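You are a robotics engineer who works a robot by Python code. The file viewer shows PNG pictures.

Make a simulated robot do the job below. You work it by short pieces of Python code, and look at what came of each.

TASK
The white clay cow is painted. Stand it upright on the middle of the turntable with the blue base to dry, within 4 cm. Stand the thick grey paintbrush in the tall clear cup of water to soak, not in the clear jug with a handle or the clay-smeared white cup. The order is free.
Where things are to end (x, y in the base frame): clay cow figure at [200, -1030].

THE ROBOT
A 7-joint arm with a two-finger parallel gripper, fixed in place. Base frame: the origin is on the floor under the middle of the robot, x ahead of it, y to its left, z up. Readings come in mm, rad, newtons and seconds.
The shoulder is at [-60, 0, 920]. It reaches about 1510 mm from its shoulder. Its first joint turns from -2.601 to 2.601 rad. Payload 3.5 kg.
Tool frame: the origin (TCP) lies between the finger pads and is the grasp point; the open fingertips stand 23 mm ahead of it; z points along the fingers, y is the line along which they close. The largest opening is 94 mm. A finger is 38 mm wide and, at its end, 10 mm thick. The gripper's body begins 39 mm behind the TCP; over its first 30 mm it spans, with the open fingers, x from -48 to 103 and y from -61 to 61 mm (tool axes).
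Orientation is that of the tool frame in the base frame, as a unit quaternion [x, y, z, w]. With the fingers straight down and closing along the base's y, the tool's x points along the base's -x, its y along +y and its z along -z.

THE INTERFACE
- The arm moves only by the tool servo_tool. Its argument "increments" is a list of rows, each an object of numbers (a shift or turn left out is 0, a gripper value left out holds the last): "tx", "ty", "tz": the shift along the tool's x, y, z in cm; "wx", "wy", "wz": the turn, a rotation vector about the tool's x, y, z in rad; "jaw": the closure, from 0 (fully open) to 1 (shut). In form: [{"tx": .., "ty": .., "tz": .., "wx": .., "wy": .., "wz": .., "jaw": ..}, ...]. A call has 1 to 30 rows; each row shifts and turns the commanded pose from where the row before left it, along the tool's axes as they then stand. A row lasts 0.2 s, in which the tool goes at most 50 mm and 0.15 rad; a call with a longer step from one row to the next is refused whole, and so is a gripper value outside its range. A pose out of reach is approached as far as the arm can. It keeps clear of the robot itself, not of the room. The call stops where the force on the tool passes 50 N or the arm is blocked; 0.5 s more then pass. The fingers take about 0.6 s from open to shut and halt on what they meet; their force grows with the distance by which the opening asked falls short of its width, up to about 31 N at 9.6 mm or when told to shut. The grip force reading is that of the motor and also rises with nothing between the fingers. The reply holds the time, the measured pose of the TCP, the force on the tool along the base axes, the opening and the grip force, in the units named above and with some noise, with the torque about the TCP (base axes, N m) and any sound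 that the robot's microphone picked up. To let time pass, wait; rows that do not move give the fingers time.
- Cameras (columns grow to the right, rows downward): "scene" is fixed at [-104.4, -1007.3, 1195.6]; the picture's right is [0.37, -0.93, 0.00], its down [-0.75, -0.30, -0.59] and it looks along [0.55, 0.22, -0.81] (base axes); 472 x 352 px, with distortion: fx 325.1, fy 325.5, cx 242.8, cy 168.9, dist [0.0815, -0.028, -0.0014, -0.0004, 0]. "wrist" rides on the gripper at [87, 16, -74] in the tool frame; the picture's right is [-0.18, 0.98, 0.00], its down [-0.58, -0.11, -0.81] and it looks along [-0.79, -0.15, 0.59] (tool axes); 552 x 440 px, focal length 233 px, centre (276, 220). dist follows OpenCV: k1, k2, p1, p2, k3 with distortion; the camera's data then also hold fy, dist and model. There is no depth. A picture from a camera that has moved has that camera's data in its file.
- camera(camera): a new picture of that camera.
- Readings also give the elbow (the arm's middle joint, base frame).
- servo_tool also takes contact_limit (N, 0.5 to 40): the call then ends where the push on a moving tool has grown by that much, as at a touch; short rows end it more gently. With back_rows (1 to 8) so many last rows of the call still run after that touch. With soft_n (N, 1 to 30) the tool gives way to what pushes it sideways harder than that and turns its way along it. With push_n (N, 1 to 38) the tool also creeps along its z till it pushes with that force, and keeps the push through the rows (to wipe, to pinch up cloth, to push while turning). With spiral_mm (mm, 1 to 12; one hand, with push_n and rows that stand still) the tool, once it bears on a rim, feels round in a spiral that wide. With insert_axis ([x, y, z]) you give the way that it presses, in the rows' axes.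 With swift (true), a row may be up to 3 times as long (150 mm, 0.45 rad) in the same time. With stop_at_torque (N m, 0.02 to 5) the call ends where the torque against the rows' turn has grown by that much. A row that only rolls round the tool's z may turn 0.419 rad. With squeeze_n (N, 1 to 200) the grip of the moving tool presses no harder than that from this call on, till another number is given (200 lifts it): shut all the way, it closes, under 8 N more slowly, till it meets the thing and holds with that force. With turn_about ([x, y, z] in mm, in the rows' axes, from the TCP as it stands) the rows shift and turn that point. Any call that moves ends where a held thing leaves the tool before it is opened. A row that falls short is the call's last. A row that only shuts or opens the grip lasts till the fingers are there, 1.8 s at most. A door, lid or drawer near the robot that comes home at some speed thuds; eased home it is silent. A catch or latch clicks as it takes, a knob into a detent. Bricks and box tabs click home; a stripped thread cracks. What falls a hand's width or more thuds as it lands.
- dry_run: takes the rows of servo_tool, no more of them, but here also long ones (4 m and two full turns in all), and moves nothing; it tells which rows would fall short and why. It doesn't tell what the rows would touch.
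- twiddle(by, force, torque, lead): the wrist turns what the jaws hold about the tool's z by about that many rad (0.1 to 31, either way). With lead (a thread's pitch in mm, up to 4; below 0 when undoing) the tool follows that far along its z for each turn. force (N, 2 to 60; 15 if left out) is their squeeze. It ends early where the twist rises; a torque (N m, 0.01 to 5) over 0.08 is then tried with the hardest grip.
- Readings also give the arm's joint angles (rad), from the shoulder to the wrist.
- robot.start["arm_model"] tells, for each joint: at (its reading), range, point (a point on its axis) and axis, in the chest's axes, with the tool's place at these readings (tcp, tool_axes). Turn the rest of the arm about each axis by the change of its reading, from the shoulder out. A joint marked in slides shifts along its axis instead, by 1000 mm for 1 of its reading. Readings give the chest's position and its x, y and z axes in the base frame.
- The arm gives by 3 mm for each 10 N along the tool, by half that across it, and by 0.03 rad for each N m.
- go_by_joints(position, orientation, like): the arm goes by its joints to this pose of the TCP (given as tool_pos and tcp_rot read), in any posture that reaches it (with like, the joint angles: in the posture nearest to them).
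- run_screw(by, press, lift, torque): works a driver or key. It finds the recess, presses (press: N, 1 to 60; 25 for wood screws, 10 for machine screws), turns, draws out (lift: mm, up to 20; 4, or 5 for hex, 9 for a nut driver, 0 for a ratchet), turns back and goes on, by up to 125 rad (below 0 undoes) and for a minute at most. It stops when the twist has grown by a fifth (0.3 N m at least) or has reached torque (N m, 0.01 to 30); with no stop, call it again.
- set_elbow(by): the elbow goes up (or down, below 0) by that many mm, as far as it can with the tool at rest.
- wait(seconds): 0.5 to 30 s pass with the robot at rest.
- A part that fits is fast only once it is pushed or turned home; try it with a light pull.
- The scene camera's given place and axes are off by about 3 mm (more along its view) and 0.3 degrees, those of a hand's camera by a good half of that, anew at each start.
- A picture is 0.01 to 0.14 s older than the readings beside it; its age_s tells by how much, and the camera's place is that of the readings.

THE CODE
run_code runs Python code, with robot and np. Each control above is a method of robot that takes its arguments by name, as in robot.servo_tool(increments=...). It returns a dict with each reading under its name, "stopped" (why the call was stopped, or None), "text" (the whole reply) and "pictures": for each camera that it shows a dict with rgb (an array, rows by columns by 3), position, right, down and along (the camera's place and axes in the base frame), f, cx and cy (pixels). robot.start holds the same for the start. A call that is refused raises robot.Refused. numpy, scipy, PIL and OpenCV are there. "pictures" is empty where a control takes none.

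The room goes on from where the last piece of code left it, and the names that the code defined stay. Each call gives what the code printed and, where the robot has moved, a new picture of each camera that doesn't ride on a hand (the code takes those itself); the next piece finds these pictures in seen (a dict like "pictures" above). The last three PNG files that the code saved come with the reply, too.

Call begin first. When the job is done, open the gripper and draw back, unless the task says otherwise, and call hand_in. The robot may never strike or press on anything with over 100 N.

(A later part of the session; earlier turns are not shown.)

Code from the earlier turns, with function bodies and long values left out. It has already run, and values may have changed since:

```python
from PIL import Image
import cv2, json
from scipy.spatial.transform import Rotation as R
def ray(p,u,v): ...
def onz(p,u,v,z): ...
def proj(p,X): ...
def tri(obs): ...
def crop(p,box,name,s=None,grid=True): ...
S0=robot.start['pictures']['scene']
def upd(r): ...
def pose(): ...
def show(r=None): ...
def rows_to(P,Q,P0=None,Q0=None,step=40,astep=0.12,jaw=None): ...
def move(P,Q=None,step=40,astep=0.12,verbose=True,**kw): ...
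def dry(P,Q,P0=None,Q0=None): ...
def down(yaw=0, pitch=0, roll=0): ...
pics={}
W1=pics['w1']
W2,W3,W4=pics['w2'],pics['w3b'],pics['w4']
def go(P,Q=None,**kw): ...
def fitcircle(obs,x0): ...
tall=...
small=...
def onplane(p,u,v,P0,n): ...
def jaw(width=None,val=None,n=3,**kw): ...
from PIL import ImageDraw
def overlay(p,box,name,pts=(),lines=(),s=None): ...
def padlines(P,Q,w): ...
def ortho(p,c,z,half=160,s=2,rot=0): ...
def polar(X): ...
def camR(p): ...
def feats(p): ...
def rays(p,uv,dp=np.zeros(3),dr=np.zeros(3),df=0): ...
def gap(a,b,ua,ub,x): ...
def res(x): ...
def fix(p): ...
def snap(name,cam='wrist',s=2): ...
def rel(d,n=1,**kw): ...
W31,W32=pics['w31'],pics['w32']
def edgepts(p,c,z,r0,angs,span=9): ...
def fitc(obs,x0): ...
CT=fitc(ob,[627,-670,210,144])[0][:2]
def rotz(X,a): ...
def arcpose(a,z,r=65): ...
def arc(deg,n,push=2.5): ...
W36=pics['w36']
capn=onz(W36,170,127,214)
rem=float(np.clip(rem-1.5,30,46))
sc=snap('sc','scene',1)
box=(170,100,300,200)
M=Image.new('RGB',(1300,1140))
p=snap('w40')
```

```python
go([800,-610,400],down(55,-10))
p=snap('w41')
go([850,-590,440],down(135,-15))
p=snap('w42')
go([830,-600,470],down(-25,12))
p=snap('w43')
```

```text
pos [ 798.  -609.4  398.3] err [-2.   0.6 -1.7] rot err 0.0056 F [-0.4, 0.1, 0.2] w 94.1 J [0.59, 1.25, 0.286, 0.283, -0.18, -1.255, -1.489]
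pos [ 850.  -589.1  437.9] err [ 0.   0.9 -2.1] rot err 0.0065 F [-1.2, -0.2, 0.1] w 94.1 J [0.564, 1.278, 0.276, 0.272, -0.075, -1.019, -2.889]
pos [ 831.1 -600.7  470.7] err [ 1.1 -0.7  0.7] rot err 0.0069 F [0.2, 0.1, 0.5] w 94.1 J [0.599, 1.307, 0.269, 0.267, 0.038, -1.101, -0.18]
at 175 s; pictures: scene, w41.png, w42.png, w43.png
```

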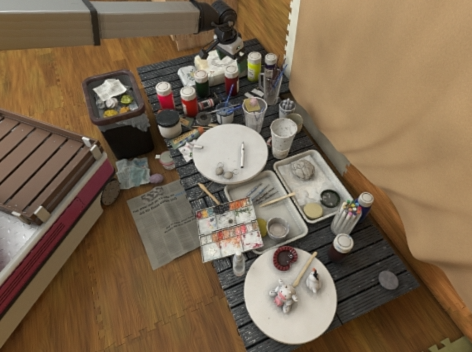

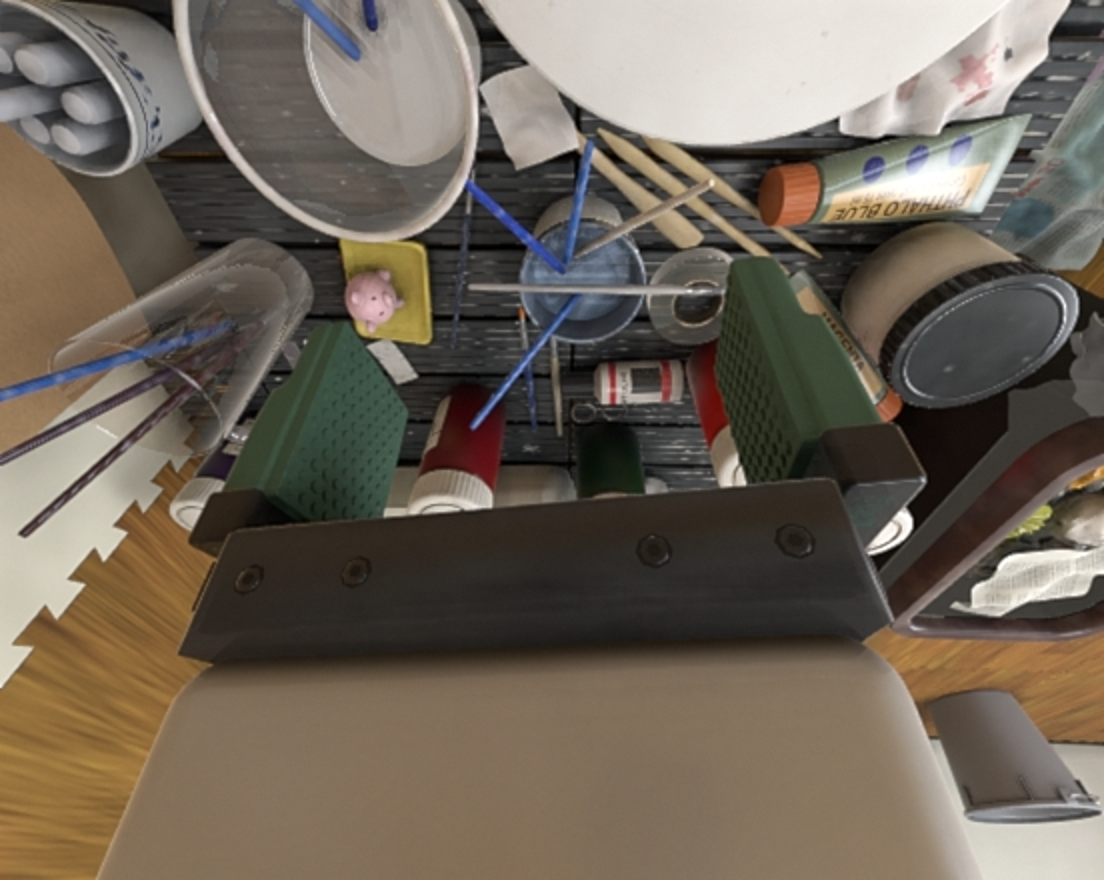

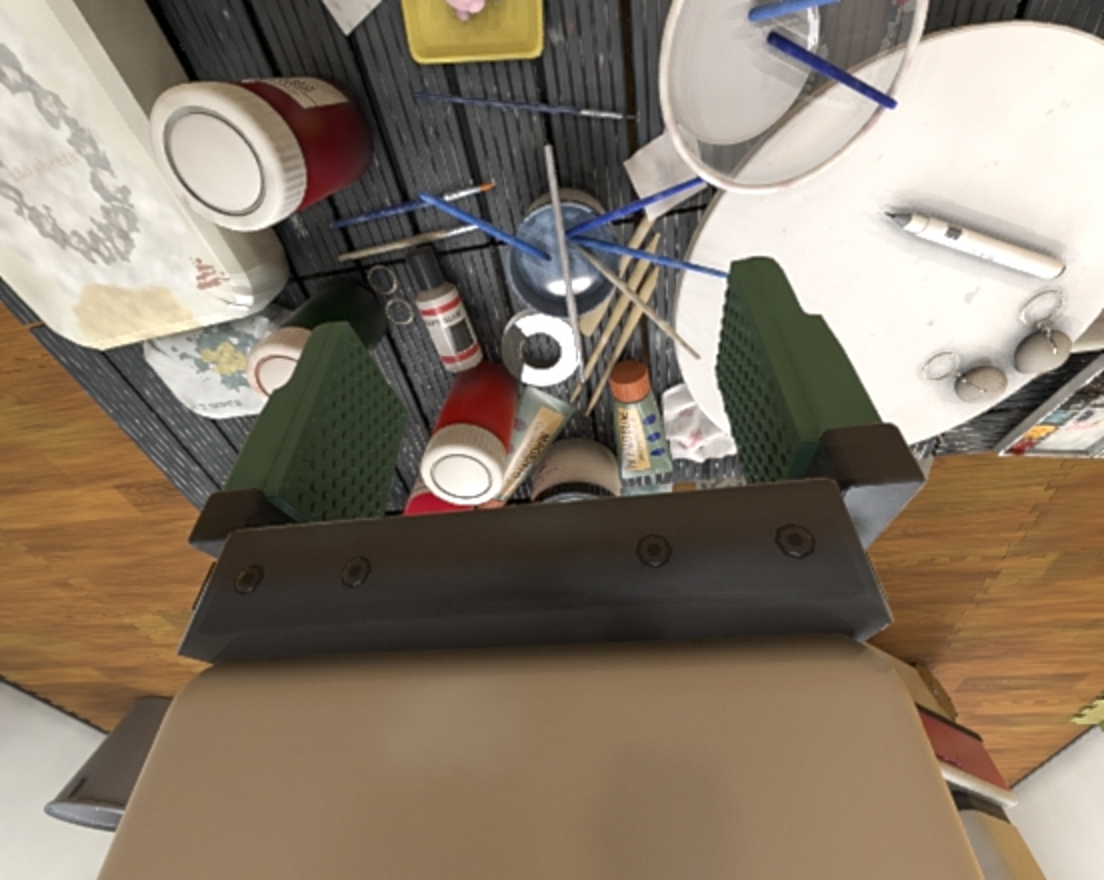

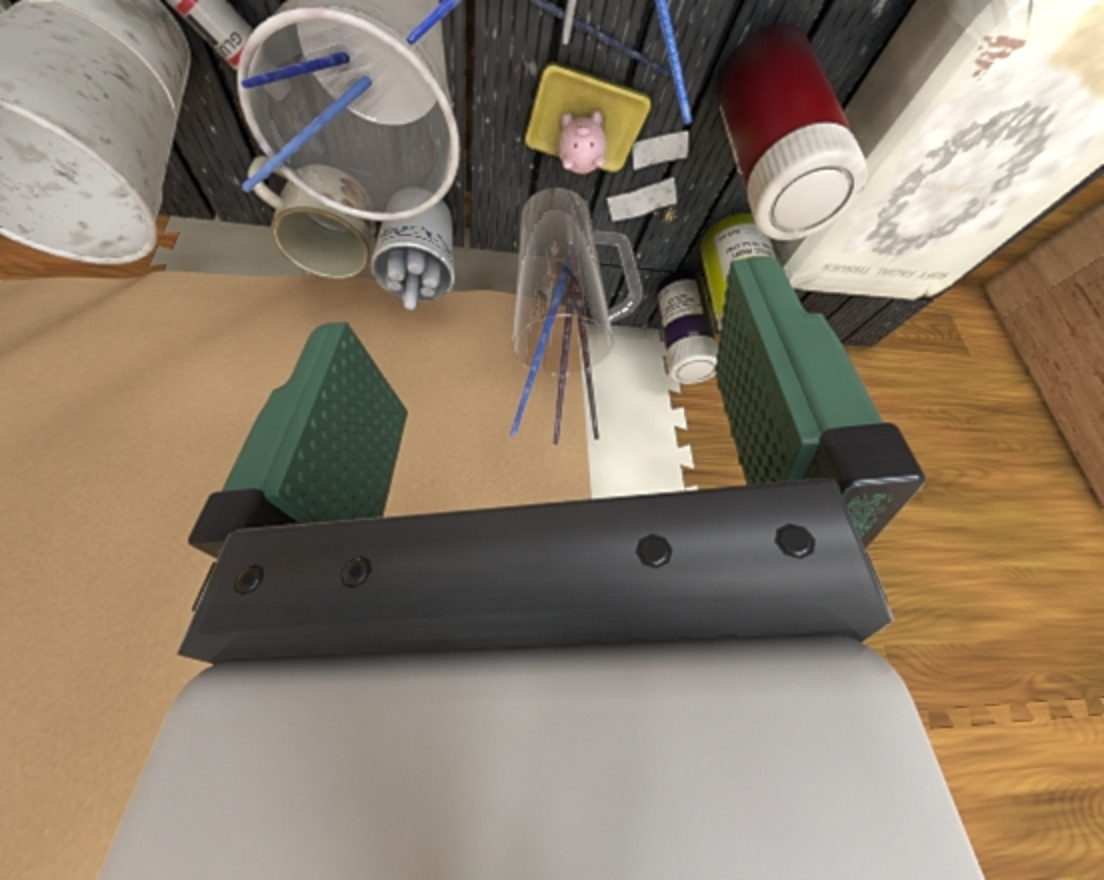

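```python
W38,W39,W40,W41,W42,W43=[pics['w%d'%i] for i in range(38,44)]
T=dict(
 handle=[(W2,287,161),(W3,243,117),(W4,228,164.5),(W38,294,191),(W39,306.5,127),(W40,288.5,130.5),(W41,234,143.5),(W42,274,72.5),(W43,282.5,21)],
 A=[(W3,195.5,55),(W4,176,128.5),(W38,269.5,149),(W39,222,72),(W40,198,103.5),(W41,295,71)],
 B=[(W3,191.5,100),(W4,175,162.5),(W38,257,183.5),(W39,240,126),(W40,221.5,148.5),(W41,233.5,92),(W43,204,20)],
 C=[(W3,275.5,157),(W4,258.5,205),(W38,327.5,232),(W40,343.5,158.5),(W41,236,213.5),(W42,210.5,98),(W43,343.5,61)],
 cream=[(W3,227,16),(W4,202,101.5),(W38,306.5,120),(W39,230.5,2),(W40,198,39.5),(W41,356,91.5),(W42,349,179)],
 A0=[(W39,307,72),(W40,286,73),(W41,285,131)],
 B0=[(W39,308,76),(W40,287,78),(W41,281.5,134.5),(W42,284,117.5)],
 C0=[(W39,323,61),(W40,302.5,63),(W41,288,149),(W42,274,128.5)],
 tallblue=[(W2,203,173.5),(W3,102,116.5),(W4,90.5,181.5),(W43,122,94)],
 tallblue0=[(W3,166,96),(W39,227,152),(W41,179,28.5),(W42,376,7.5),(W43,184,39.5)],
 talldark=[(W3,121.5,87),(W39,174,148),(W42,447.5,52),(W43,122,41.5)],
 talldark0=[(W3,161,86.5),(W39,219.5,145),(W41,186,14),(W42,385,18.5),(W43,173,29)],
 jugblue=[(W43,256,217),(W32,32,371),(S0,286.5,64.5)],
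 jugd2=[(W43,298,219),(W41,11,267.5)],
 pig=[(W39,321,171),(W40,305,160),(W41,185,149),(W43,291,74)],
 redcap=[(W3,308.5,192.5),(W43,402.5,98),(W42,105,81)],
 purplecap=[(W3,261.5,238.5),(W43,347,184)],
 marker=[(W43,205,151),(W40,233,231),(W39,242,244)],
 table1=[(W39,433,93),(W40,418.5,83),(W42,166,112),(W41,267,215)],
)
TP={}
for k,o in T.items():
    X,e=tri(o); TP[k]=X; print(k,X,np.round(e,1))
crop(W38,(280,85,400,200),'c1.png')
crop(W42,(235,60,335,210),'c2.png')
crop(W41,(225,100,375,190),'c3.png')
```

```text
handle [ 876.281 -609.665  222.559] [1.2 1.  1.  2.1 1.6 0.3 1.9 1.4 0.2]
A [ 766.979 -623.694  282.524] [0.5 1.4 0.9 1.1 0.2 1.1]
B [ 809.274 -648.668  286.   ] [1.  1.1 1.8 1.1 0.4 2.  0.9]
C [ 916.11  -564.455  283.637] [1.1 0.2 2.1 0.7 1.2 1.8 0.3]
cream [ 742.66  -579.318  283.879] [0.4 1.6 1.3 2.5 0.4 1.  1.5]
A0 [ 832.325 -570.636  200.364] [2.4 0.5 2. ]
B0 [ 835.697 -572.079  206.526] [2.3 1.2 1.  0.4]
C0 [ 839.052 -551.143  205.162] [0.5 3.1 3.9 0.9]
tallblue [ 793.162 -745.007  319.332] [1.2 0.1 1.  0.3]
tallblue0 [ 823.937 -710.406  225.089] [1.4 1.4 1.  0.9 0.9]
talldark [ 773.767 -708.307  305.219] [1.2 0.7 0.8 0.5]
talldark0 [ 810.507 -710.155  225.418] [1.2 1.  0.9 1.1 0.9]
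jugblue [1011.022 -761.016  368.441] [1.3 2.1 1.5]
jugd2 [1065.854 -713.62   365.684] [0. 0.]
pig [ 960.236 -647.194  177.58 ] [1.2 0.1 1.  0.2]
redcap [1004.099 -520.976  284.702] [0.6 2.9 3.3]
purplecap [1092.13  -629.311  316.829] [0. 0.]
marker [ 939.055 -811.605  254.448] [0.2 0.4 0.4]
table1 [ 981.263 -464.846  162.543] [1.7 1.3 0.7 0.5]
at 175 s; pictures: c1.png, c2.png, c3.png
```

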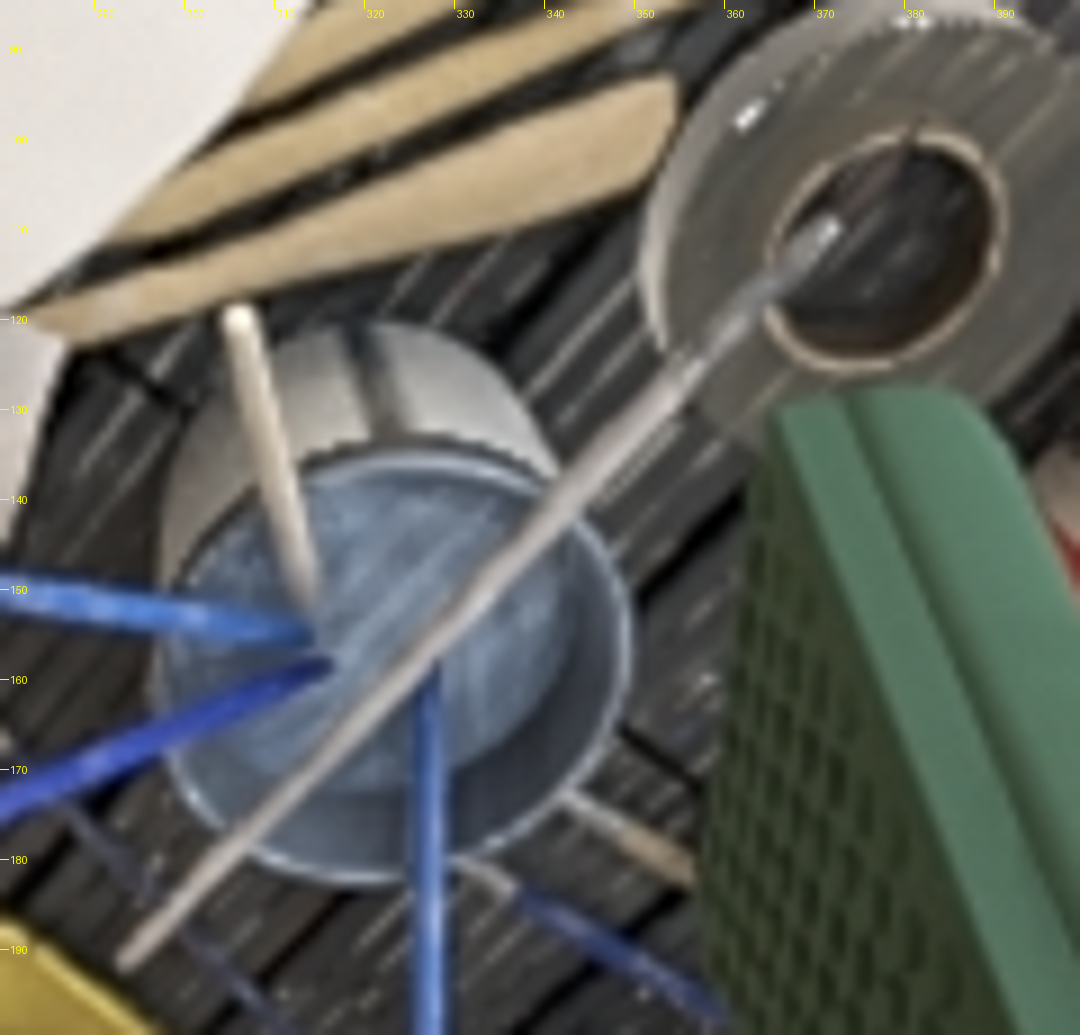

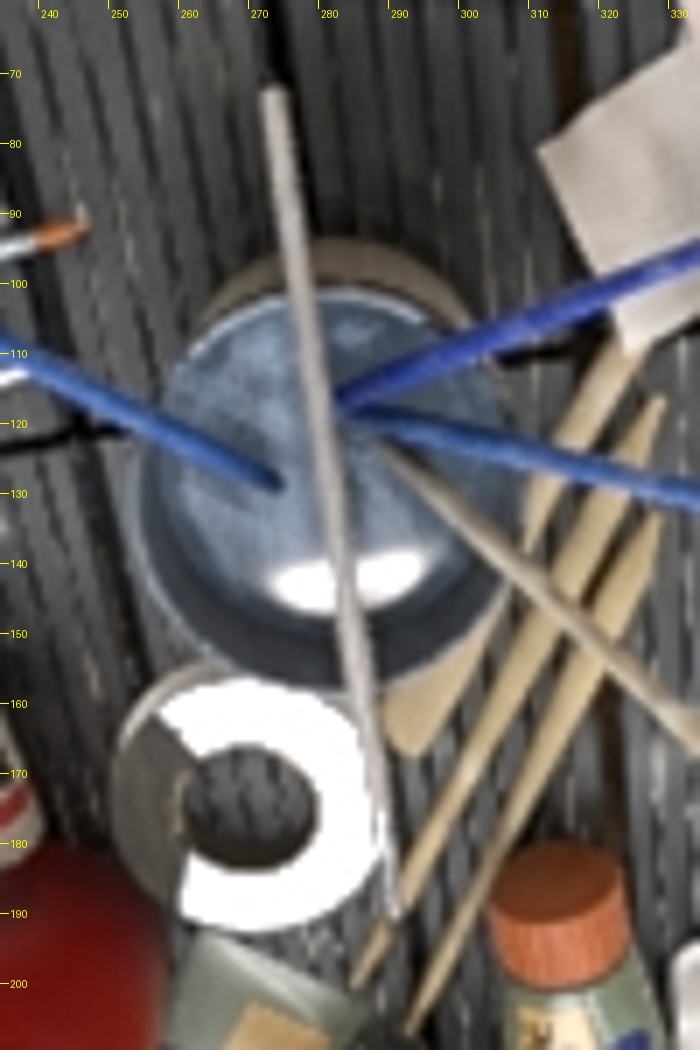

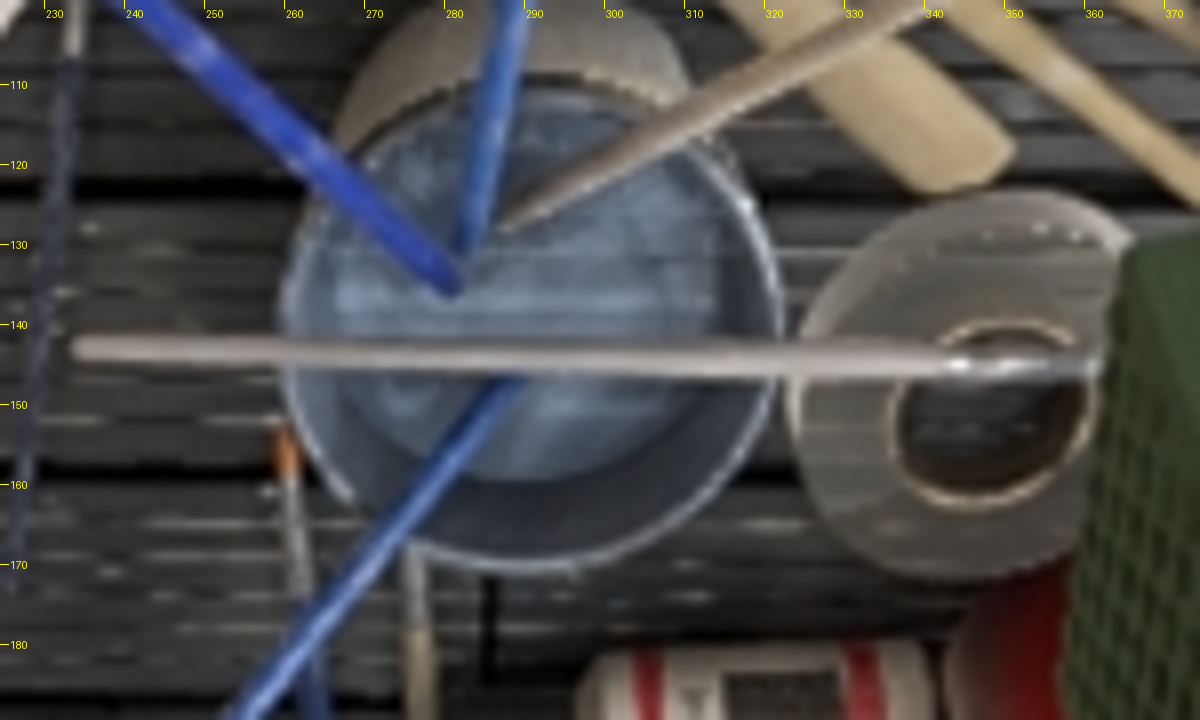

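```python
fer=tri([(W38,372,109.5),(W42,291,190.5),(W3,309.3,10)]); print('ferrule end',fer)
H=TP['handle']; b=(fer[0]-H); print(np.linalg.norm(b)); b/=np.linalg.norm(b); print('b',b,np.degrees(np.arctan2(b[1],b[0])))
for L in (170,175,180,185,190): print(L,proj(W38,H+b*L),proj(W4,H+b*L),proj(W42,H+b*L))
small2=small+[(W41,*uv) for uv in [(259.8,140),(268,120),(290,110),(313,120),(321.7,140),(313,162),(290,170.7),(268,161)]]+[(W38,*uv) for uv in [(297.5,160),(305,143),(325,135.5),(343,142),(349.3,157),(341,174),(320,182.3),(303,176)]]+[(W42,*uv) for uv in [(254,130),(261,110),(281,101),(302,111),(305,147),(283,158),(263,149)]]
sm=fitc(small2,[830,-560,218,38]); print('small',sm)
tall2=tall+[(W43,*uv) for uv in [(120.5,40),(135,10),(160,7),(200,26),(228.5,76),(215,104),(190,108),(145,88)]]+[(W39,*uv) for uv in [(175,150),(187,127),(212,120.5),(245,134),(260,166),(250,191),(222,199),(190,184)]]+[(W41,*uv) for uv in [(88,10),(115,75),(150,108),(185,119),(220,104),(237,55)]]+[(W42,*uv) for uv in [(332,40),(345,78),(378,95),(420,77),(455,30)]]
ta=fitc(tall2,[818,-700,290,48]); print('tall',ta)
SC=sm[0]; TC=ta[0]
n_=np.array([-b[1],b[0],0]); n_/=np.linalg.norm(n_); up=np.array([0,0,1.]); bh=np.cross(n_,up)
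def inb(X): d=np.array(X[:3])-H; return np.round([d@bh,d@n_,X[2]],1)
print('small c',inb(SC),'tall c',inb(TC))
for k in TP: print(k,inb(TP[k]))
circ=lambda c,r,z:np.array([[c[0]+r*np.cos(a),c[1]+r*np.sin(a),z] for a in np.linspace(0,2*np.pi,50)])
overlay(W43,(90,0,380,240),'c1.png',[],[circ(TC,TC[3],TC[2]),circ(TC,30,160),circ((1015,-710),32,160),circ((1015,-710),38,305)])
overlay(W40,(130,0,380,260),'c2.png',[],[circ(TC,TC[3],TC[2]),circ(TC,30,160),circ((1015,-710),32,160),circ((1015,-710),38,305),circ(SC,SC[3],SC[2])])
```

```text
ferrule end (array([ 766.321, -496.92 ,  225.127]), [1.0453708548005685, 1.8325831440104203, 0.8118704189945858])
157.50964366098316
b [-0.698  0.716  0.016] 134.2835602488644
170 [[381.375 100.988]] [[290.571  74.745]] [[293.008 196.621]]
175 [[384.953  97.29 ]] [[293.208  70.93 ]] [[293.402 199.261]]
180 [[388.611  93.511]] [[295.91  67.02]] [[293.79  201.858]]
185 [[392.349  89.648]] [[298.682  63.01 ]] [[294.171 204.413]]
190 [[396.172  85.698]] [[301.524  58.897]] [[294.547 206.928]]
small (array([ 829.268, -560.051,  219.727,   38.026]), np.float64(0.5749241053716077), 47)
tall (array([ 818.212, -698.105,  292.307,   48.156]), np.float64(0.5240878756533789), 45)
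small c [ 68.3  -1.  219.7] tall c [-22.8 103.3 292.3]
handle [  0.    0.  222.6]
A [ 66.3  88.  282.5]
B [ 18.9  75.2 286. ]
C [  4.6 -60.1 283.6]
cream [115.   74.5 283.9]
A0 [ 58.6   4.2 200.4]
B0 [ 55.2   2.8 206.5]
C0 [ 67.9 -14.2 205.2]
tallblue [-38.9 154.  319.3]
tallblue0 [-35.6 107.8 225.1]
talldark [  1.  142.3 305.2]
talldark0 [-26.  117.3 225.4]
jugblue [-202.4    9.2  368.4]
jugd2 [-206.8  -63.1  365.7]
pig [-85.5 -33.9 177.6]
redcap [ -25.8 -153.4  284.7]
purplecap [-164.8 -140.8  316.8]
marker [-188.4   96.1  254.4]
table1 [  30.4 -176.3  162.5]
at 175 s; pictures: c1.png, c2.png
```

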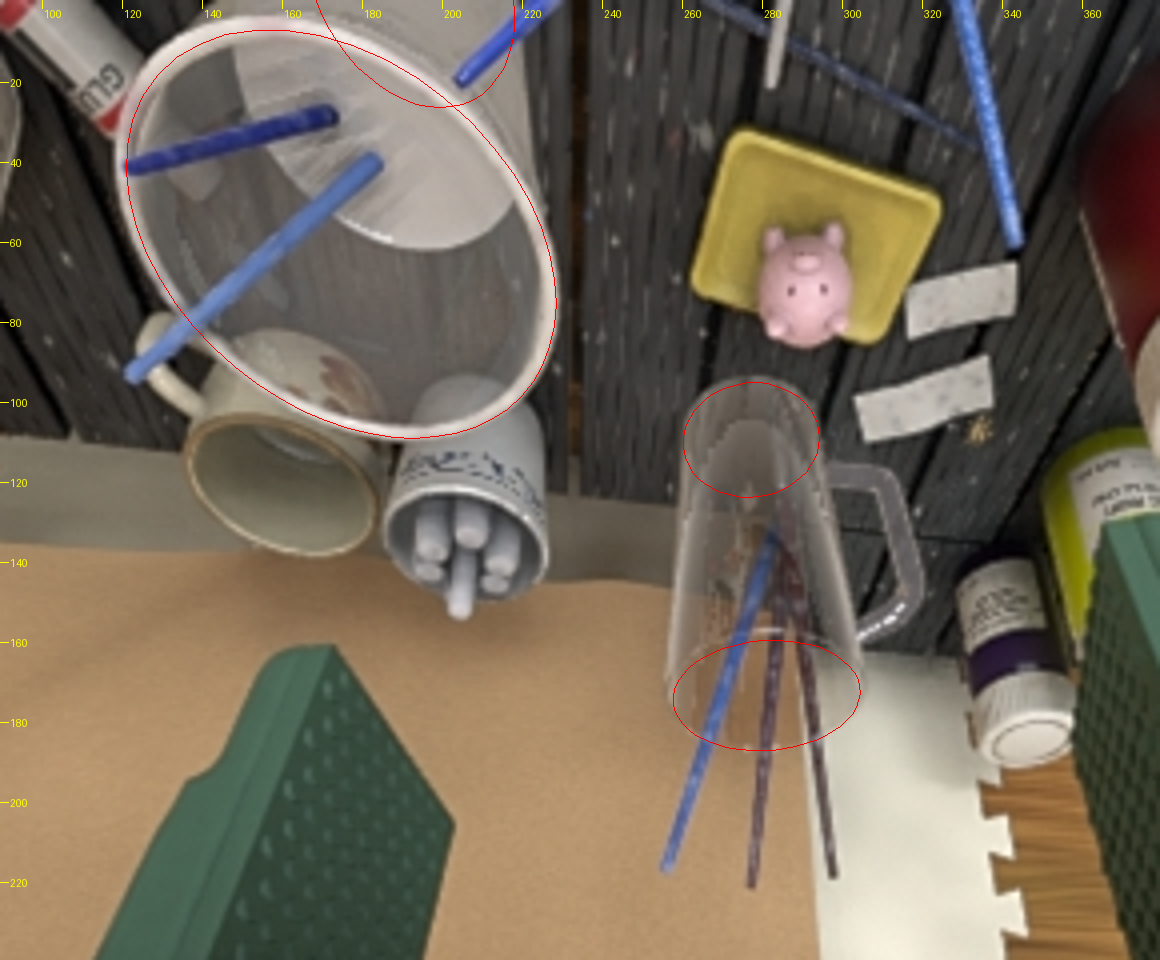

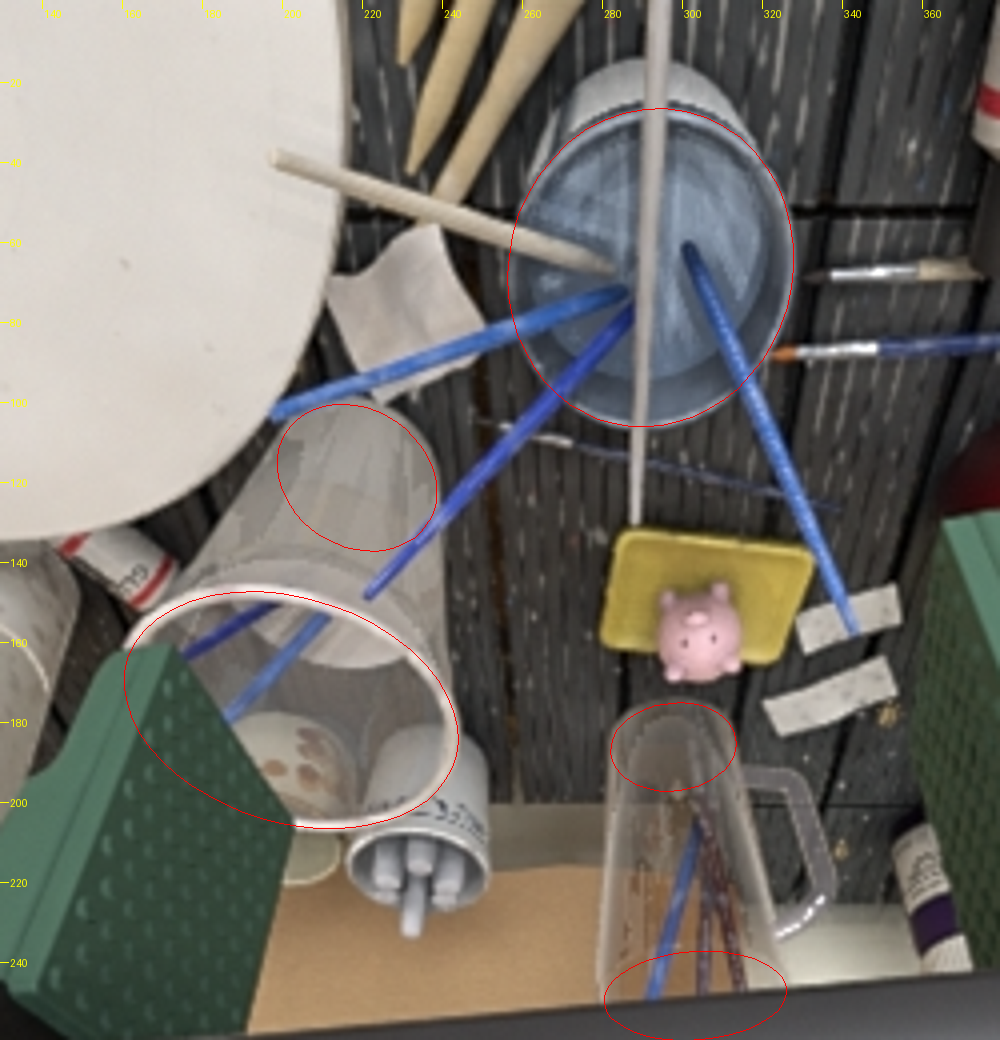

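```python
p=W40; P,Q=p['tcp']
for nm,(u,v),zz in [('rail L',(115,266),-39),('rail R',(417,240),-39),('rail Lb',(89.5,327),-55),('rail Rb',(445,311),-55),('fingerblock L',(95,270),-25),('fingerblock R',(462,238),-25)]:
    X=onplane(p,u,v,P+Q.apply([0,0,zz]),Q.apply([0,0,1])); print(nm,Q.inv().apply(X-P))
jaw(22)
go([600,-700,600],down(-10,0))
Pv=S0['position']+430*S0['along']+60*S0['down']; print(Pv)
# tool z along picture-down, x along picture-right: side view
zt=np.array(S0['down']); xt=np.array(S0['right']); yt=np.cross(zt,xt)
Qv=R.from_matrix(np.stack([xt,yt,zt],1)); Qv2=Qv*R.from_euler('z',90,degrees=True); Qv3=Qv*R.from_euler('z',-90,degrees=True)
dry(Pv,Qv); dry(Pv,Qv2); dry(Pv,Qv3)
```

```text
rail L [ 20.04 -52.92 -39.  ]
rail R [ 18.653  47.941 -39.   ]
rail Lb [  2.54  -71.477 -55.   ]
rail Rb [  0.184  55.904 -55.   ]
fingerblock L [ -7.634 -94.143 -25.   ]
fingerblock R [ -9.158  77.453 -25.   ]
jaw 22.2 0.0 [-0.2, 0.5, -0.1] None
pos [ 600.7 -698.9  599.2] err [ 0.7  1.1 -0.8] rot err 0.0085 F [0.1, 0.0, 0.2] w 22.2 J [0.812, 1.419, 0.216, 0.215, -0.005, -1.415, -0.632]
[  86.856 -932.169  813.123]
would fall short: row 8 (row 8: joint 7 at its end (1 is at the shoulder); short by 43.0 mm and 0.157 rad; another posture of the arm reaches the last pose)
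every row is in reach
every row is in reach
at 183 s; pictures: scene
```

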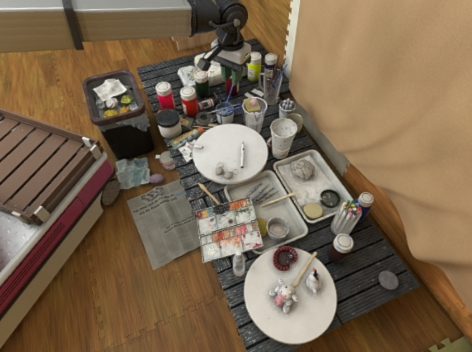

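```python
Qa=Qv*R.from_euler('z',180,degrees=True)
Pv=S0['position']+470*S0['along']+70*S0['down']
dry(Pv,Qv2); dry(Pv,Qa,Pv,Qv2)
print(Qv2.as_matrix(),Qv3.as_matrix())
go([500,-750,700],down(-10,0))
go(Pv,Qv2)
def toolview(p,plane,name,half=170,s=3):
    P,Q=pose(); g=np.arange(-half*s,half*s)/s; gz=np.arange(-270*s,50*s)/s
    U,V=np.meshgrid(g,gz); Z=np.zeros_like(U)
    X=np.stack([U,Z,V] if plane=='x' else [Z,U,V],-1).reshape(-1,3)
    uv=proj(p,P+Q.apply(X)).reshape(*U.shape,2).astype(np.float32)
    im=Image.fromarray(cv2.remap(p['rgb'],uv[...,0],uv[...,1],cv2.INTER_CUBIC)); d=ImageDraw.Draw(im)
    for a in range(-160,161,20): d.line([((a+half)*s,0),((a+half)*s,320*s)],fill=(255,255,0) if a==0 else (0,160,160)); d.text(((a+half)*s+2,2),str(a),fill=(255,255,0))
    for a in range(-260,50,20): d.line([(0,(a+270)*s),(2*half*s,(a+270)*s)],fill=(255,255,0) if a==0 else (0,160,160)); d.text((2,(a+270)*s+2),str(a),fill=(255,255,0))
    im.save(name)
g1=snap('g1','scene',1); toolview(g1,'y','c1.png')
go(Pv,Qa)
g2=snap('g2','scene',1); toolview(g2,'x','c2.png')
```

```text
every row is in reach
every row is in reach
[[-0.55  -0.366 -0.751]
 [-0.216  0.931 -0.295]
 [ 0.807 -0.    -0.59 ]] [[ 0.55   0.366 -0.751]
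 [ 0.216 -0.931 -0.295]
 [-0.807  0.    -0.59 ]]
pos [ 498.  -750.9  699. ] err [-2.  -0.9 -1. ] rot err 0.0062 F [-1.1, 0.2, 0.1] w 22.2 J [0.93, 1.52, 0.199, 0.197, -0.002, -1.515, -0.761]
pos [ 101.  -924.6  779.5] err [-0.328  1.884  4.565] rot err 0.0088 F [-1.5, -0.1, 0.6] w 22.2 J [1.25, 1.531, 0.194, 0.19, -0.944, -1.51, -1.569]
pos [ 101.7 -927.4  773.9] err [ 0.372 -0.916 -1.035] rot err 0.0098 F [0.1, 0.1, -0.3] w 22.2 J [1.25, 1.525, 0.192, 0.19, -0.939, -1.492, 0.002]
at 192 s; pictures: scene, c1.png, g2.png, c2.png
```

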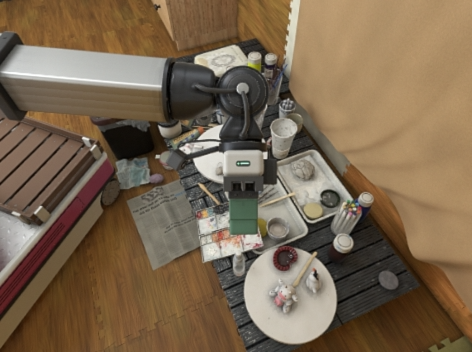

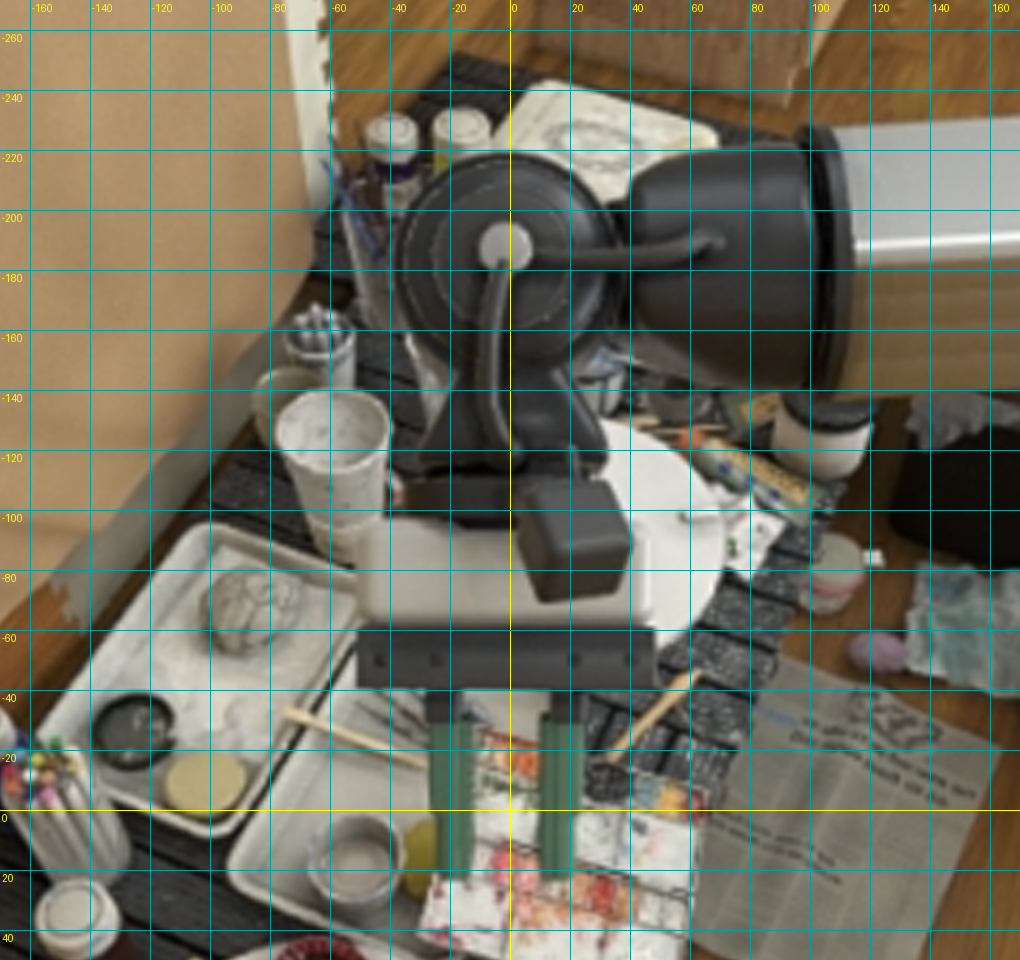

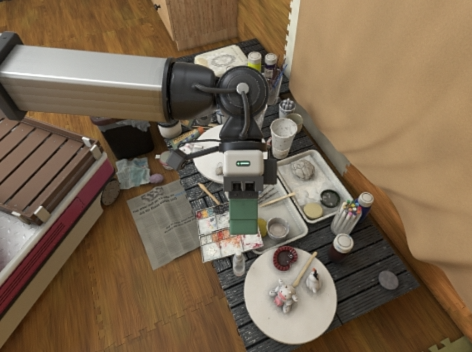

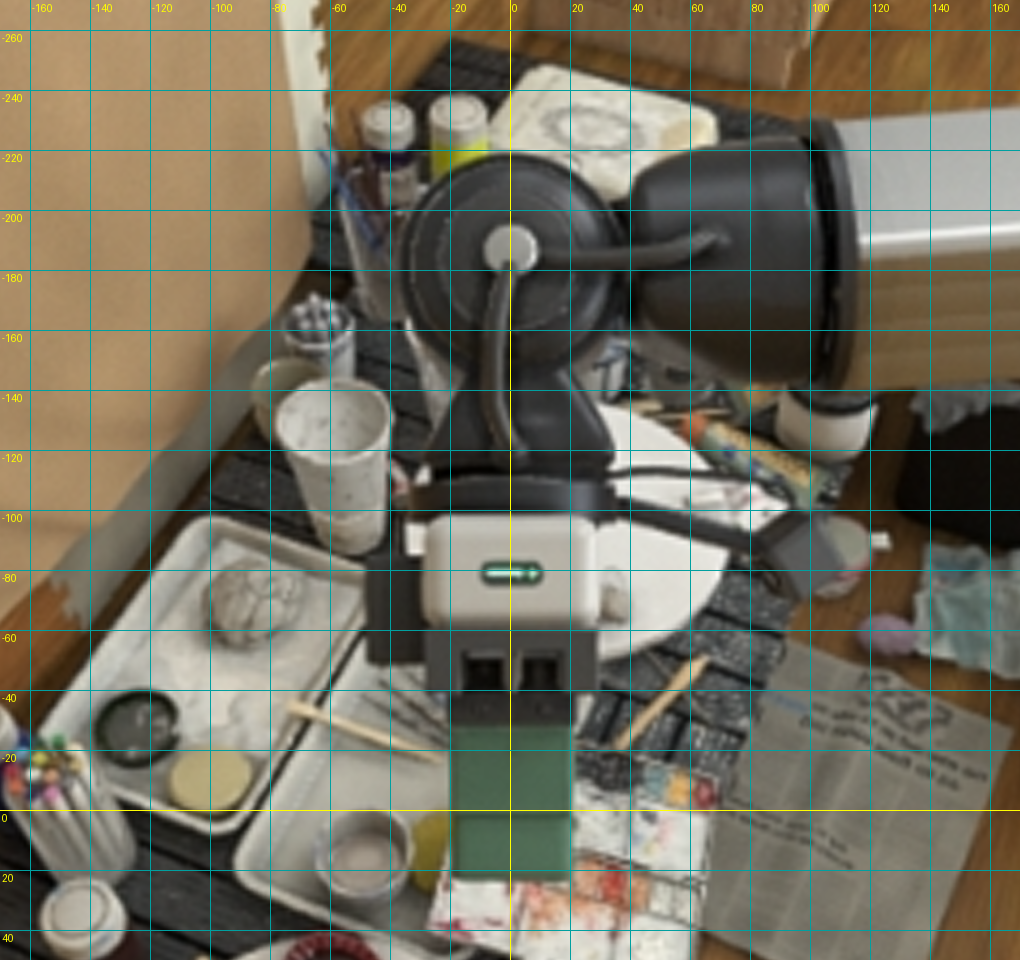

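```python
def seg(a,b_,r,n=30): return np.c_[np.linspace(a,b_,n),np.full(n,r)]
def cup(c,r0,z0,r1,z1,t=1.5):
    return np.vstack([np.c_[circ(c,r0+(r1-r0)*f,z0+(z1-z0)*f),np.full(50,t)] for f in np.linspace(0,1,16)])
def solid(c,r,z0,z1): return np.vstack([cup(c,r,z0,r,z1,0)]+[np.c_[circ(c,r*f,z1),np.zeros(50)] for f in (0.1,.4,.7)])
OB=dict(A=seg(TP['A0'],TP['A'],2.7),B=seg(TP['B0'],TP['B'],2.7),C=seg(TP['C0'],TP['C'],2.7),cream=seg([828,-563,205],TP['cream'],2.7),
 small=cup(SC,33,160,SC[3],SC[2]),tall=cup(TC,31,160,TC[3],TC[2],2),
 tblue=seg([843.5,-688,165],TP['tallblue'],2.7,50),tdark=seg([838,-711.6,165],TP['talldark'],2.7,50),
 jug=cup((1015,-710),33,160,40,306),jugb=np.vstack([seg([1015,-705,200],TP['jugblue'],3),seg([1010,-705,200],TP['jugd2'],3),seg([1010,-705,200],[1040,-745,370],3),seg([1035,-660,200],[1035,-655,285],6)]),
 pig=np.array([[*TP['pig'],20]]),red=solid(TP['redcap'],32,160,286),white=cup((737,-847),35,160,53,298),plate=solid(CT,147,195,210),
 orange=solid((806,-402),35,160,286),marker=solid((925,-795),32,160,258),purple=solid((1092,-629),25,160,318))
def boxes(w):
    B=[]
    for s in (1,-1):
        ys=sorted([s*w/2,s*(w/2+10.5)]); B.append(('tip',[-19,ys[0],0],[19,ys[1],23]))
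        ys=sorted([s*w/2,s*(w/2+14.5)]); B.append(('fin',[-20,ys[0],-39],[20,ys[1],0]))
    B+=[('house',[-27,-48,-94],[27,48,-39]),('box',[-48,-30,-92],[-27,30,-46]),('cam',[76,-2,-104],[114,36,-62]),('brk',[27,-5,-112],[90,30,-84]),('neck',[-35,-35,-150],[35,35,-94])]
    return B
def clear(P,Q,w,skip=(),top=3):
    out=[]
    for k,o in OB.items():
        if k in skip: continue
        X=Q.inv().apply(o[:,:3]-P)
        for nm,lo,hi in boxes(w):
            d=np.linalg.norm(np.maximum(np.maximum(np.array(lo)-X,X-np.array(hi)),0),axis=1)-o[:,3]
            out.append((round(float(d.min()),1),k,nm))
        out.append((round(float((np.linalg.norm(X-[0,0,-172],axis=1)-55-o[:,3]).min()),1),k,'wrist'))
    return sorted(out)[:top]
yawb=np.degrees(np.arctan2(-bh[1],-bh[0])); print(yawb)
def gpose(th,ph,s0,z0):
    Q=R.from_rotvec(bh*np.radians(ph))*down(yawb,-th)
    off=R.from_rotvec(bh*np.radians(ph)).apply(bh*s0+up*z0)
    return H+off,Q
for th in (25,30,35,40,45):
    for ph in (0,4,8,12):
        t=np.radians(th); s0=22-19*np.cos(t)-23*np.sin(t); z0=-3-19*np.sin(t)+23*np.cos(t)
        P,Q=gpose(th,ph,s0,z0)
        worst=min(clear(P+d*np.array([0,0,1.])-n_*d*np.tan(np.radians(ph)),Q,20,skip=('small',))[0]+(d,) for d in range(0,130,10))
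        print(th,ph,np.round([s0,z0],1),np.round(-Q.apply([0,0,1])@n_,2),clear(P,Q,20),'path',worst)
```

```text
-45.716439751135596
25 0 [-4.9  9.8] -0.0 [(5.2, 'tall', 'house'), (7.8, 'small', 'tip'), (8.0, 'C', 'house')] path (5.2, 'tall', 'house', 0)
25 4 [-4.9  9.8] -0.06 [(5.5, 'C', 'house'), (7.8, 'small', 'tip'), (8.2, 'small', 'tip')] path (5.3, 'C', 'house', 10)
25 8 [-4.9  9.8] -0.13 [(4.5, 'C', 'house'), (7.8, 'small', 'tip'), (8.3, 'small', 'tip')] path (1.1, 'C', 'house', 10)
25 12 [-4.9  9.8] -0.19 [(5.3, 'C', 'house'), (7.8, 'small', 'tip'), (8.4, 'small', 'tip')] path (1.0, 'C', 'house', 10)
30 0 [-6.   7.4] 0.0 [(5.2, 'tall', 'house'), (7.8, 'small', 'tip'), (8.1, 'small', 'tip')] path (5.2, 'tall', 'house', 0)
30 4 [-6.   7.4] -0.06 [(7.8, 'small', 'tip'), (8.2, 'small', 'tip'), (9.9, 'tall', 'house')] path (7.4, 'C', 'house', 10)
30 8 [-6.   7.4] -0.12 [(7.8, 'small', 'tip'), (8.3, 'small', 'tip'), (10.5, 'C', 'house')] path (5.6, 'C', 'house', 10)
30 12 [-6.   7.4] -0.18 [(7.8, 'small', 'tip'), (8.4, 'small', 'tip'), (11.8, 'C', 'house')] path (4.5, 'C', 'house', 20)
35 0 [-6.8  4.9] 0.0 [(5.2, 'tall', 'house'), (7.8, 'small', 'tip'), (8.1, 'small', 'tip')] path (5.2, 'tall', 'house', 0)
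35 4 [-6.8  4.9] -0.06 [(7.8, 'small', 'tip'), (8.2, 'small', 'tip'), (9.9, 'tall', 'house')] path (9.9, 'tall', 'house', 0)
35 8 [-6.8  4.9] -0.11 [(7.8, 'small', 'tip'), (8.3, 'small', 'tip'), (9.0, 'jug', 'wrist')] path (9.0, 'jug', 'wrist', 0)
35 12 [-6.8  4.9] -0.17 [(7.1, 'jug', 'wrist'), (7.8, 'small', 'tip'), (8.4, 'small', 'tip')] path (7.1, 'jug', 'wrist', 0)
40 0 [-7.3  2.4] 0.0 [(-2.4, 'jug', 'wrist'), (4.4, 'jug', 'neck'), (5.6, 'tall', 'house')] path (-2.4, 'jug', 'wrist', 0)
40 4 [-7.3  2.4] -0.05 [(-4.0, 'jug', 'wrist'), (3.1, 'jug', 'neck'), (7.8, 'small', 'tip')] path (-4.0, 'jug', 'wrist', 0)
40 8 [-7.3  2.4] -0.11 [(-5.7, 'jug', 'wrist'), (2.1, 'jug', 'neck'), (7.8, 'small', 'tip')] path (-5.7, 'jug', 'wrist', 0)
40 12 [-7.3  2.4] -0.16 [(-7.4, 'jug', 'wrist'), (1.2, 'jug', 'neck'), (7.8, 'small', 'tip')] path (-7.4, 'jug', 'wrist', 0)
45 0 [-7.7 -0.2] 0.0 [(-17.4, 'jug', 'wrist'), (-1.5, 'jug', 'neck'), (6.8, 'tall', 'house')] path (-17.4, 'jug', 'wrist', 0)
45 4 [-7.7 -0.2] -0.05 [(-18.5, 'jug', 'wrist'), (-1.5, 'jug', 'neck'), (7.8, 'small', 'tip')] path (-18.5, 'jug', 'wrist', 0)
45 8 [-7.7 -0.2] -0.1 [(-19.6, 'jug', 'wrist'), (-1.5, 'jug', 'neck'), (7.8, 'small', 'tip')] path (-19.6, 'jug', 'wrist', 0)
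45 12 [-7.7 -0.2] -0.15 [(-21.1, 'jug', 'wrist'), (-1.5, 'jug', 'neck'), (7.8, 'small', 'tip')] path (-21.1, 'jug', 'wrist', 0)
at 192 s; pictures: none, as the robot has not moved
```

```python
TH=33; t=np.radians(TH)
s0=22-19*np.cos(t)-23*np.sin(t); z0=-3-19*np.sin(t)+23*np.cos(t)
Pb,Qb=gpose(TH,5,s0,z0); print(Pb,clear(Pb,Qb,20,top=5))
def app(d):
    return Pb+up*d-n_*min(d,90)*0.06-bh*min(d,40)*0.25
for d in range(0,160,10): print(d,clear(app(d),Qb,20,skip=('small',),top=2))
dry([500,-720,650],down(-46,0))
dry(app(200),Qb,np.array([500,-720,650.]),down(-46,0))
dry(Pb,Qb,app(200),Qb) if False else None
go([500,-720,650],down(-46,0))
go(app(220)+bh*40,Qb)
dry(Pb,Qb)
p=snap('w44')
```

```text
[ 881.164 -613.929  228.477] [(7.8, 'small', 'tip'), (8.2, 'small', 'tip'), (11.0, 'tall', 'house'), (13.4, 'C', 'house'), (16.3, 'jug', 'wrist')]
0 [(11.0, 'tall', 'house'), (13.4, 'C', 'house')]
10 [(10.8, 'tall', 'house'), (11.5, 'C', 'house')]
20 [(10.5, 'tall', 'house'), (15.1, 'C', 'house')]
30 [(12.3, 'tall', 'house'), (22.6, 'C', 'tip')]
40 [(16.6, 'tall', 'house'), (23.1, 'jug', 'box')]
50 [(21.9, 'tall', 'house'), (24.2, 'C', 'tip')]
60 [(26.6, 'C', 'tip'), (28.0, 'tall', 'house')]
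70 [(29.8, 'C', 'tip'), (33.1, 'tall', 'fin')]
80 [(33.0, 'C', 'tip'), (34.6, 'tall', 'fin')]
90 [(36.2, 'C', 'tip'), (36.2, 'tall', 'tip')]
100 [(37.1, 'tall', 'tip'), (40.6, 'C', 'tip')]
110 [(40.4, 'tall', 'tip'), (46.1, 'C', 'tip')]
120 [(45.6, 'tall', 'tip'), (52.3, 'C', 'tip')]
130 [(52.2, 'tall', 'tip'), (59.0, 'C', 'tip')]
140 [(59.7, 'tall', 'tip'), (66.4, 'C', 'tip')]
150 [(67.8, 'tall', 'tip'), (74.4, 'C', 'tip')]
every row is in reach
every row is in reach
pos [ 498.6 -720.9  650. ] err [-1.4 -0.9  0. ] rot err 0.0093 F [0.0, -0.7, -0.1] w 22.2 J [0.909, 1.464, 0.188, 0.187, -0.002, -1.463, -0.099]
pos [ 866.8 -587.5  448.2] err [ 2.717  1.182 -0.277] rot err 0.0102 F [0.1, -0.4, -1.1] w 22.2 J [0.572, 1.302, 0.349, 0.347, 0.052, -1.888, 0.246]
every row is in reach
at 199 s; pictures: scene, w44.png
```

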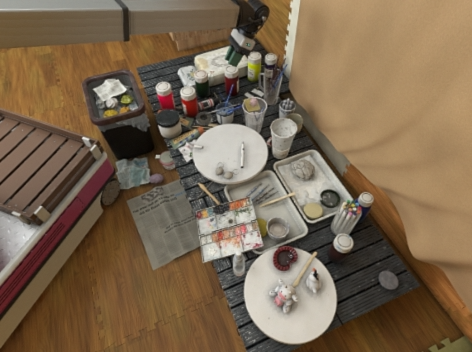

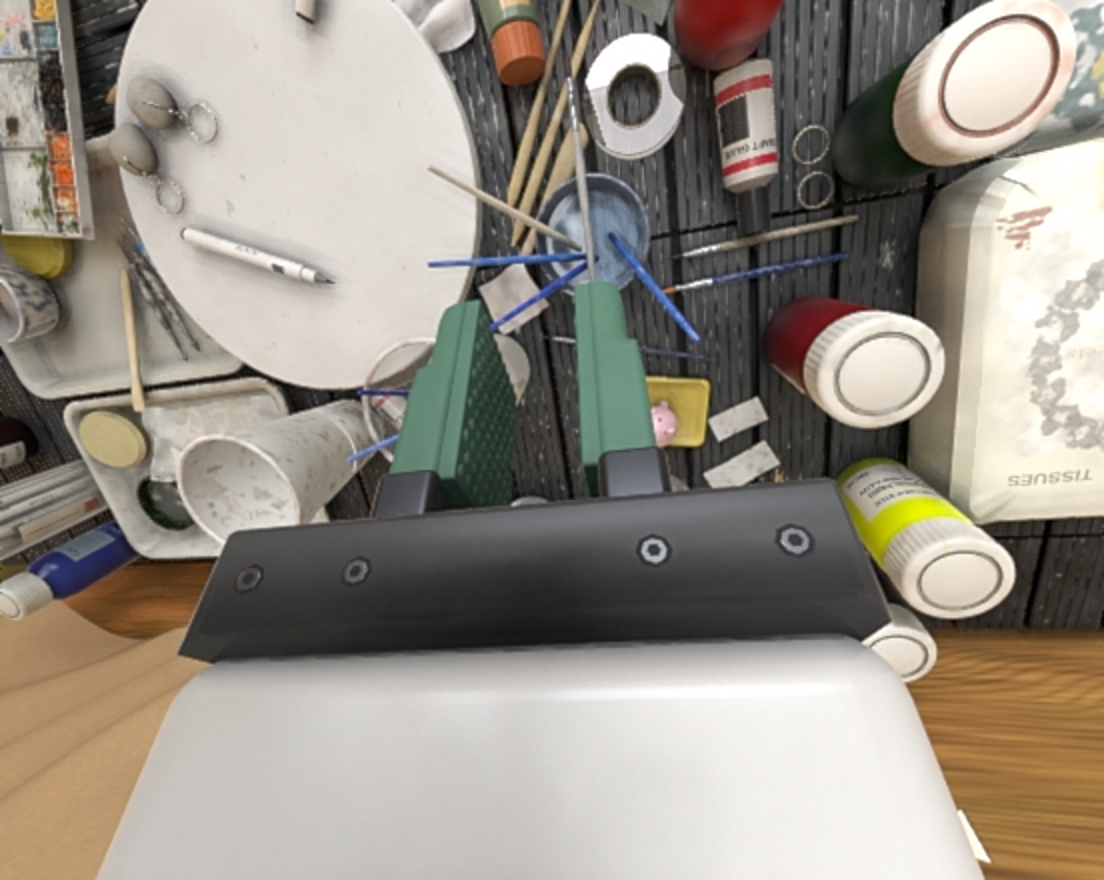

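```python
def model_lines():
    return [np.linspace(H,H+b*175,8),circ(SC,SC[3],SC[2]),circ(TC,TC[3],TC[2])]+[np.array([TP[k+'0'],TP[k]]) for k in 'ABC']
go(app(110),Qb,step=20,contact_limit=4)
p=snap('w45')
go(app(55),Qb,step=10,contact_limit=3)
p=snap('w46'); P,Q=pose()
overlay(p,(130,0,420,260),'c1.png',[],model_lines()+padlines(P,Q,22))
```

```text
pos [ 891.1 -618.7  339. ] err [-0.912 -1.382  0.523] rot err 0.0045 F [0.1, 0.2, 0.3] w 22.2 J [0.583, 1.23, 0.382, 0.38, 0.047, -1.808, 0.241]
pos [ 890.5 -619.8  282.3] err [-0.008 -1.016 -1.177] rot err 0.0045 F [0.5, -0.6, 0.2] w 22.2 J [0.585, 1.19, 0.393, 0.391, 0.045, -1.768, 0.239]
at 208 s; pictures: scene, w45.png, w46.png, c1.png
```

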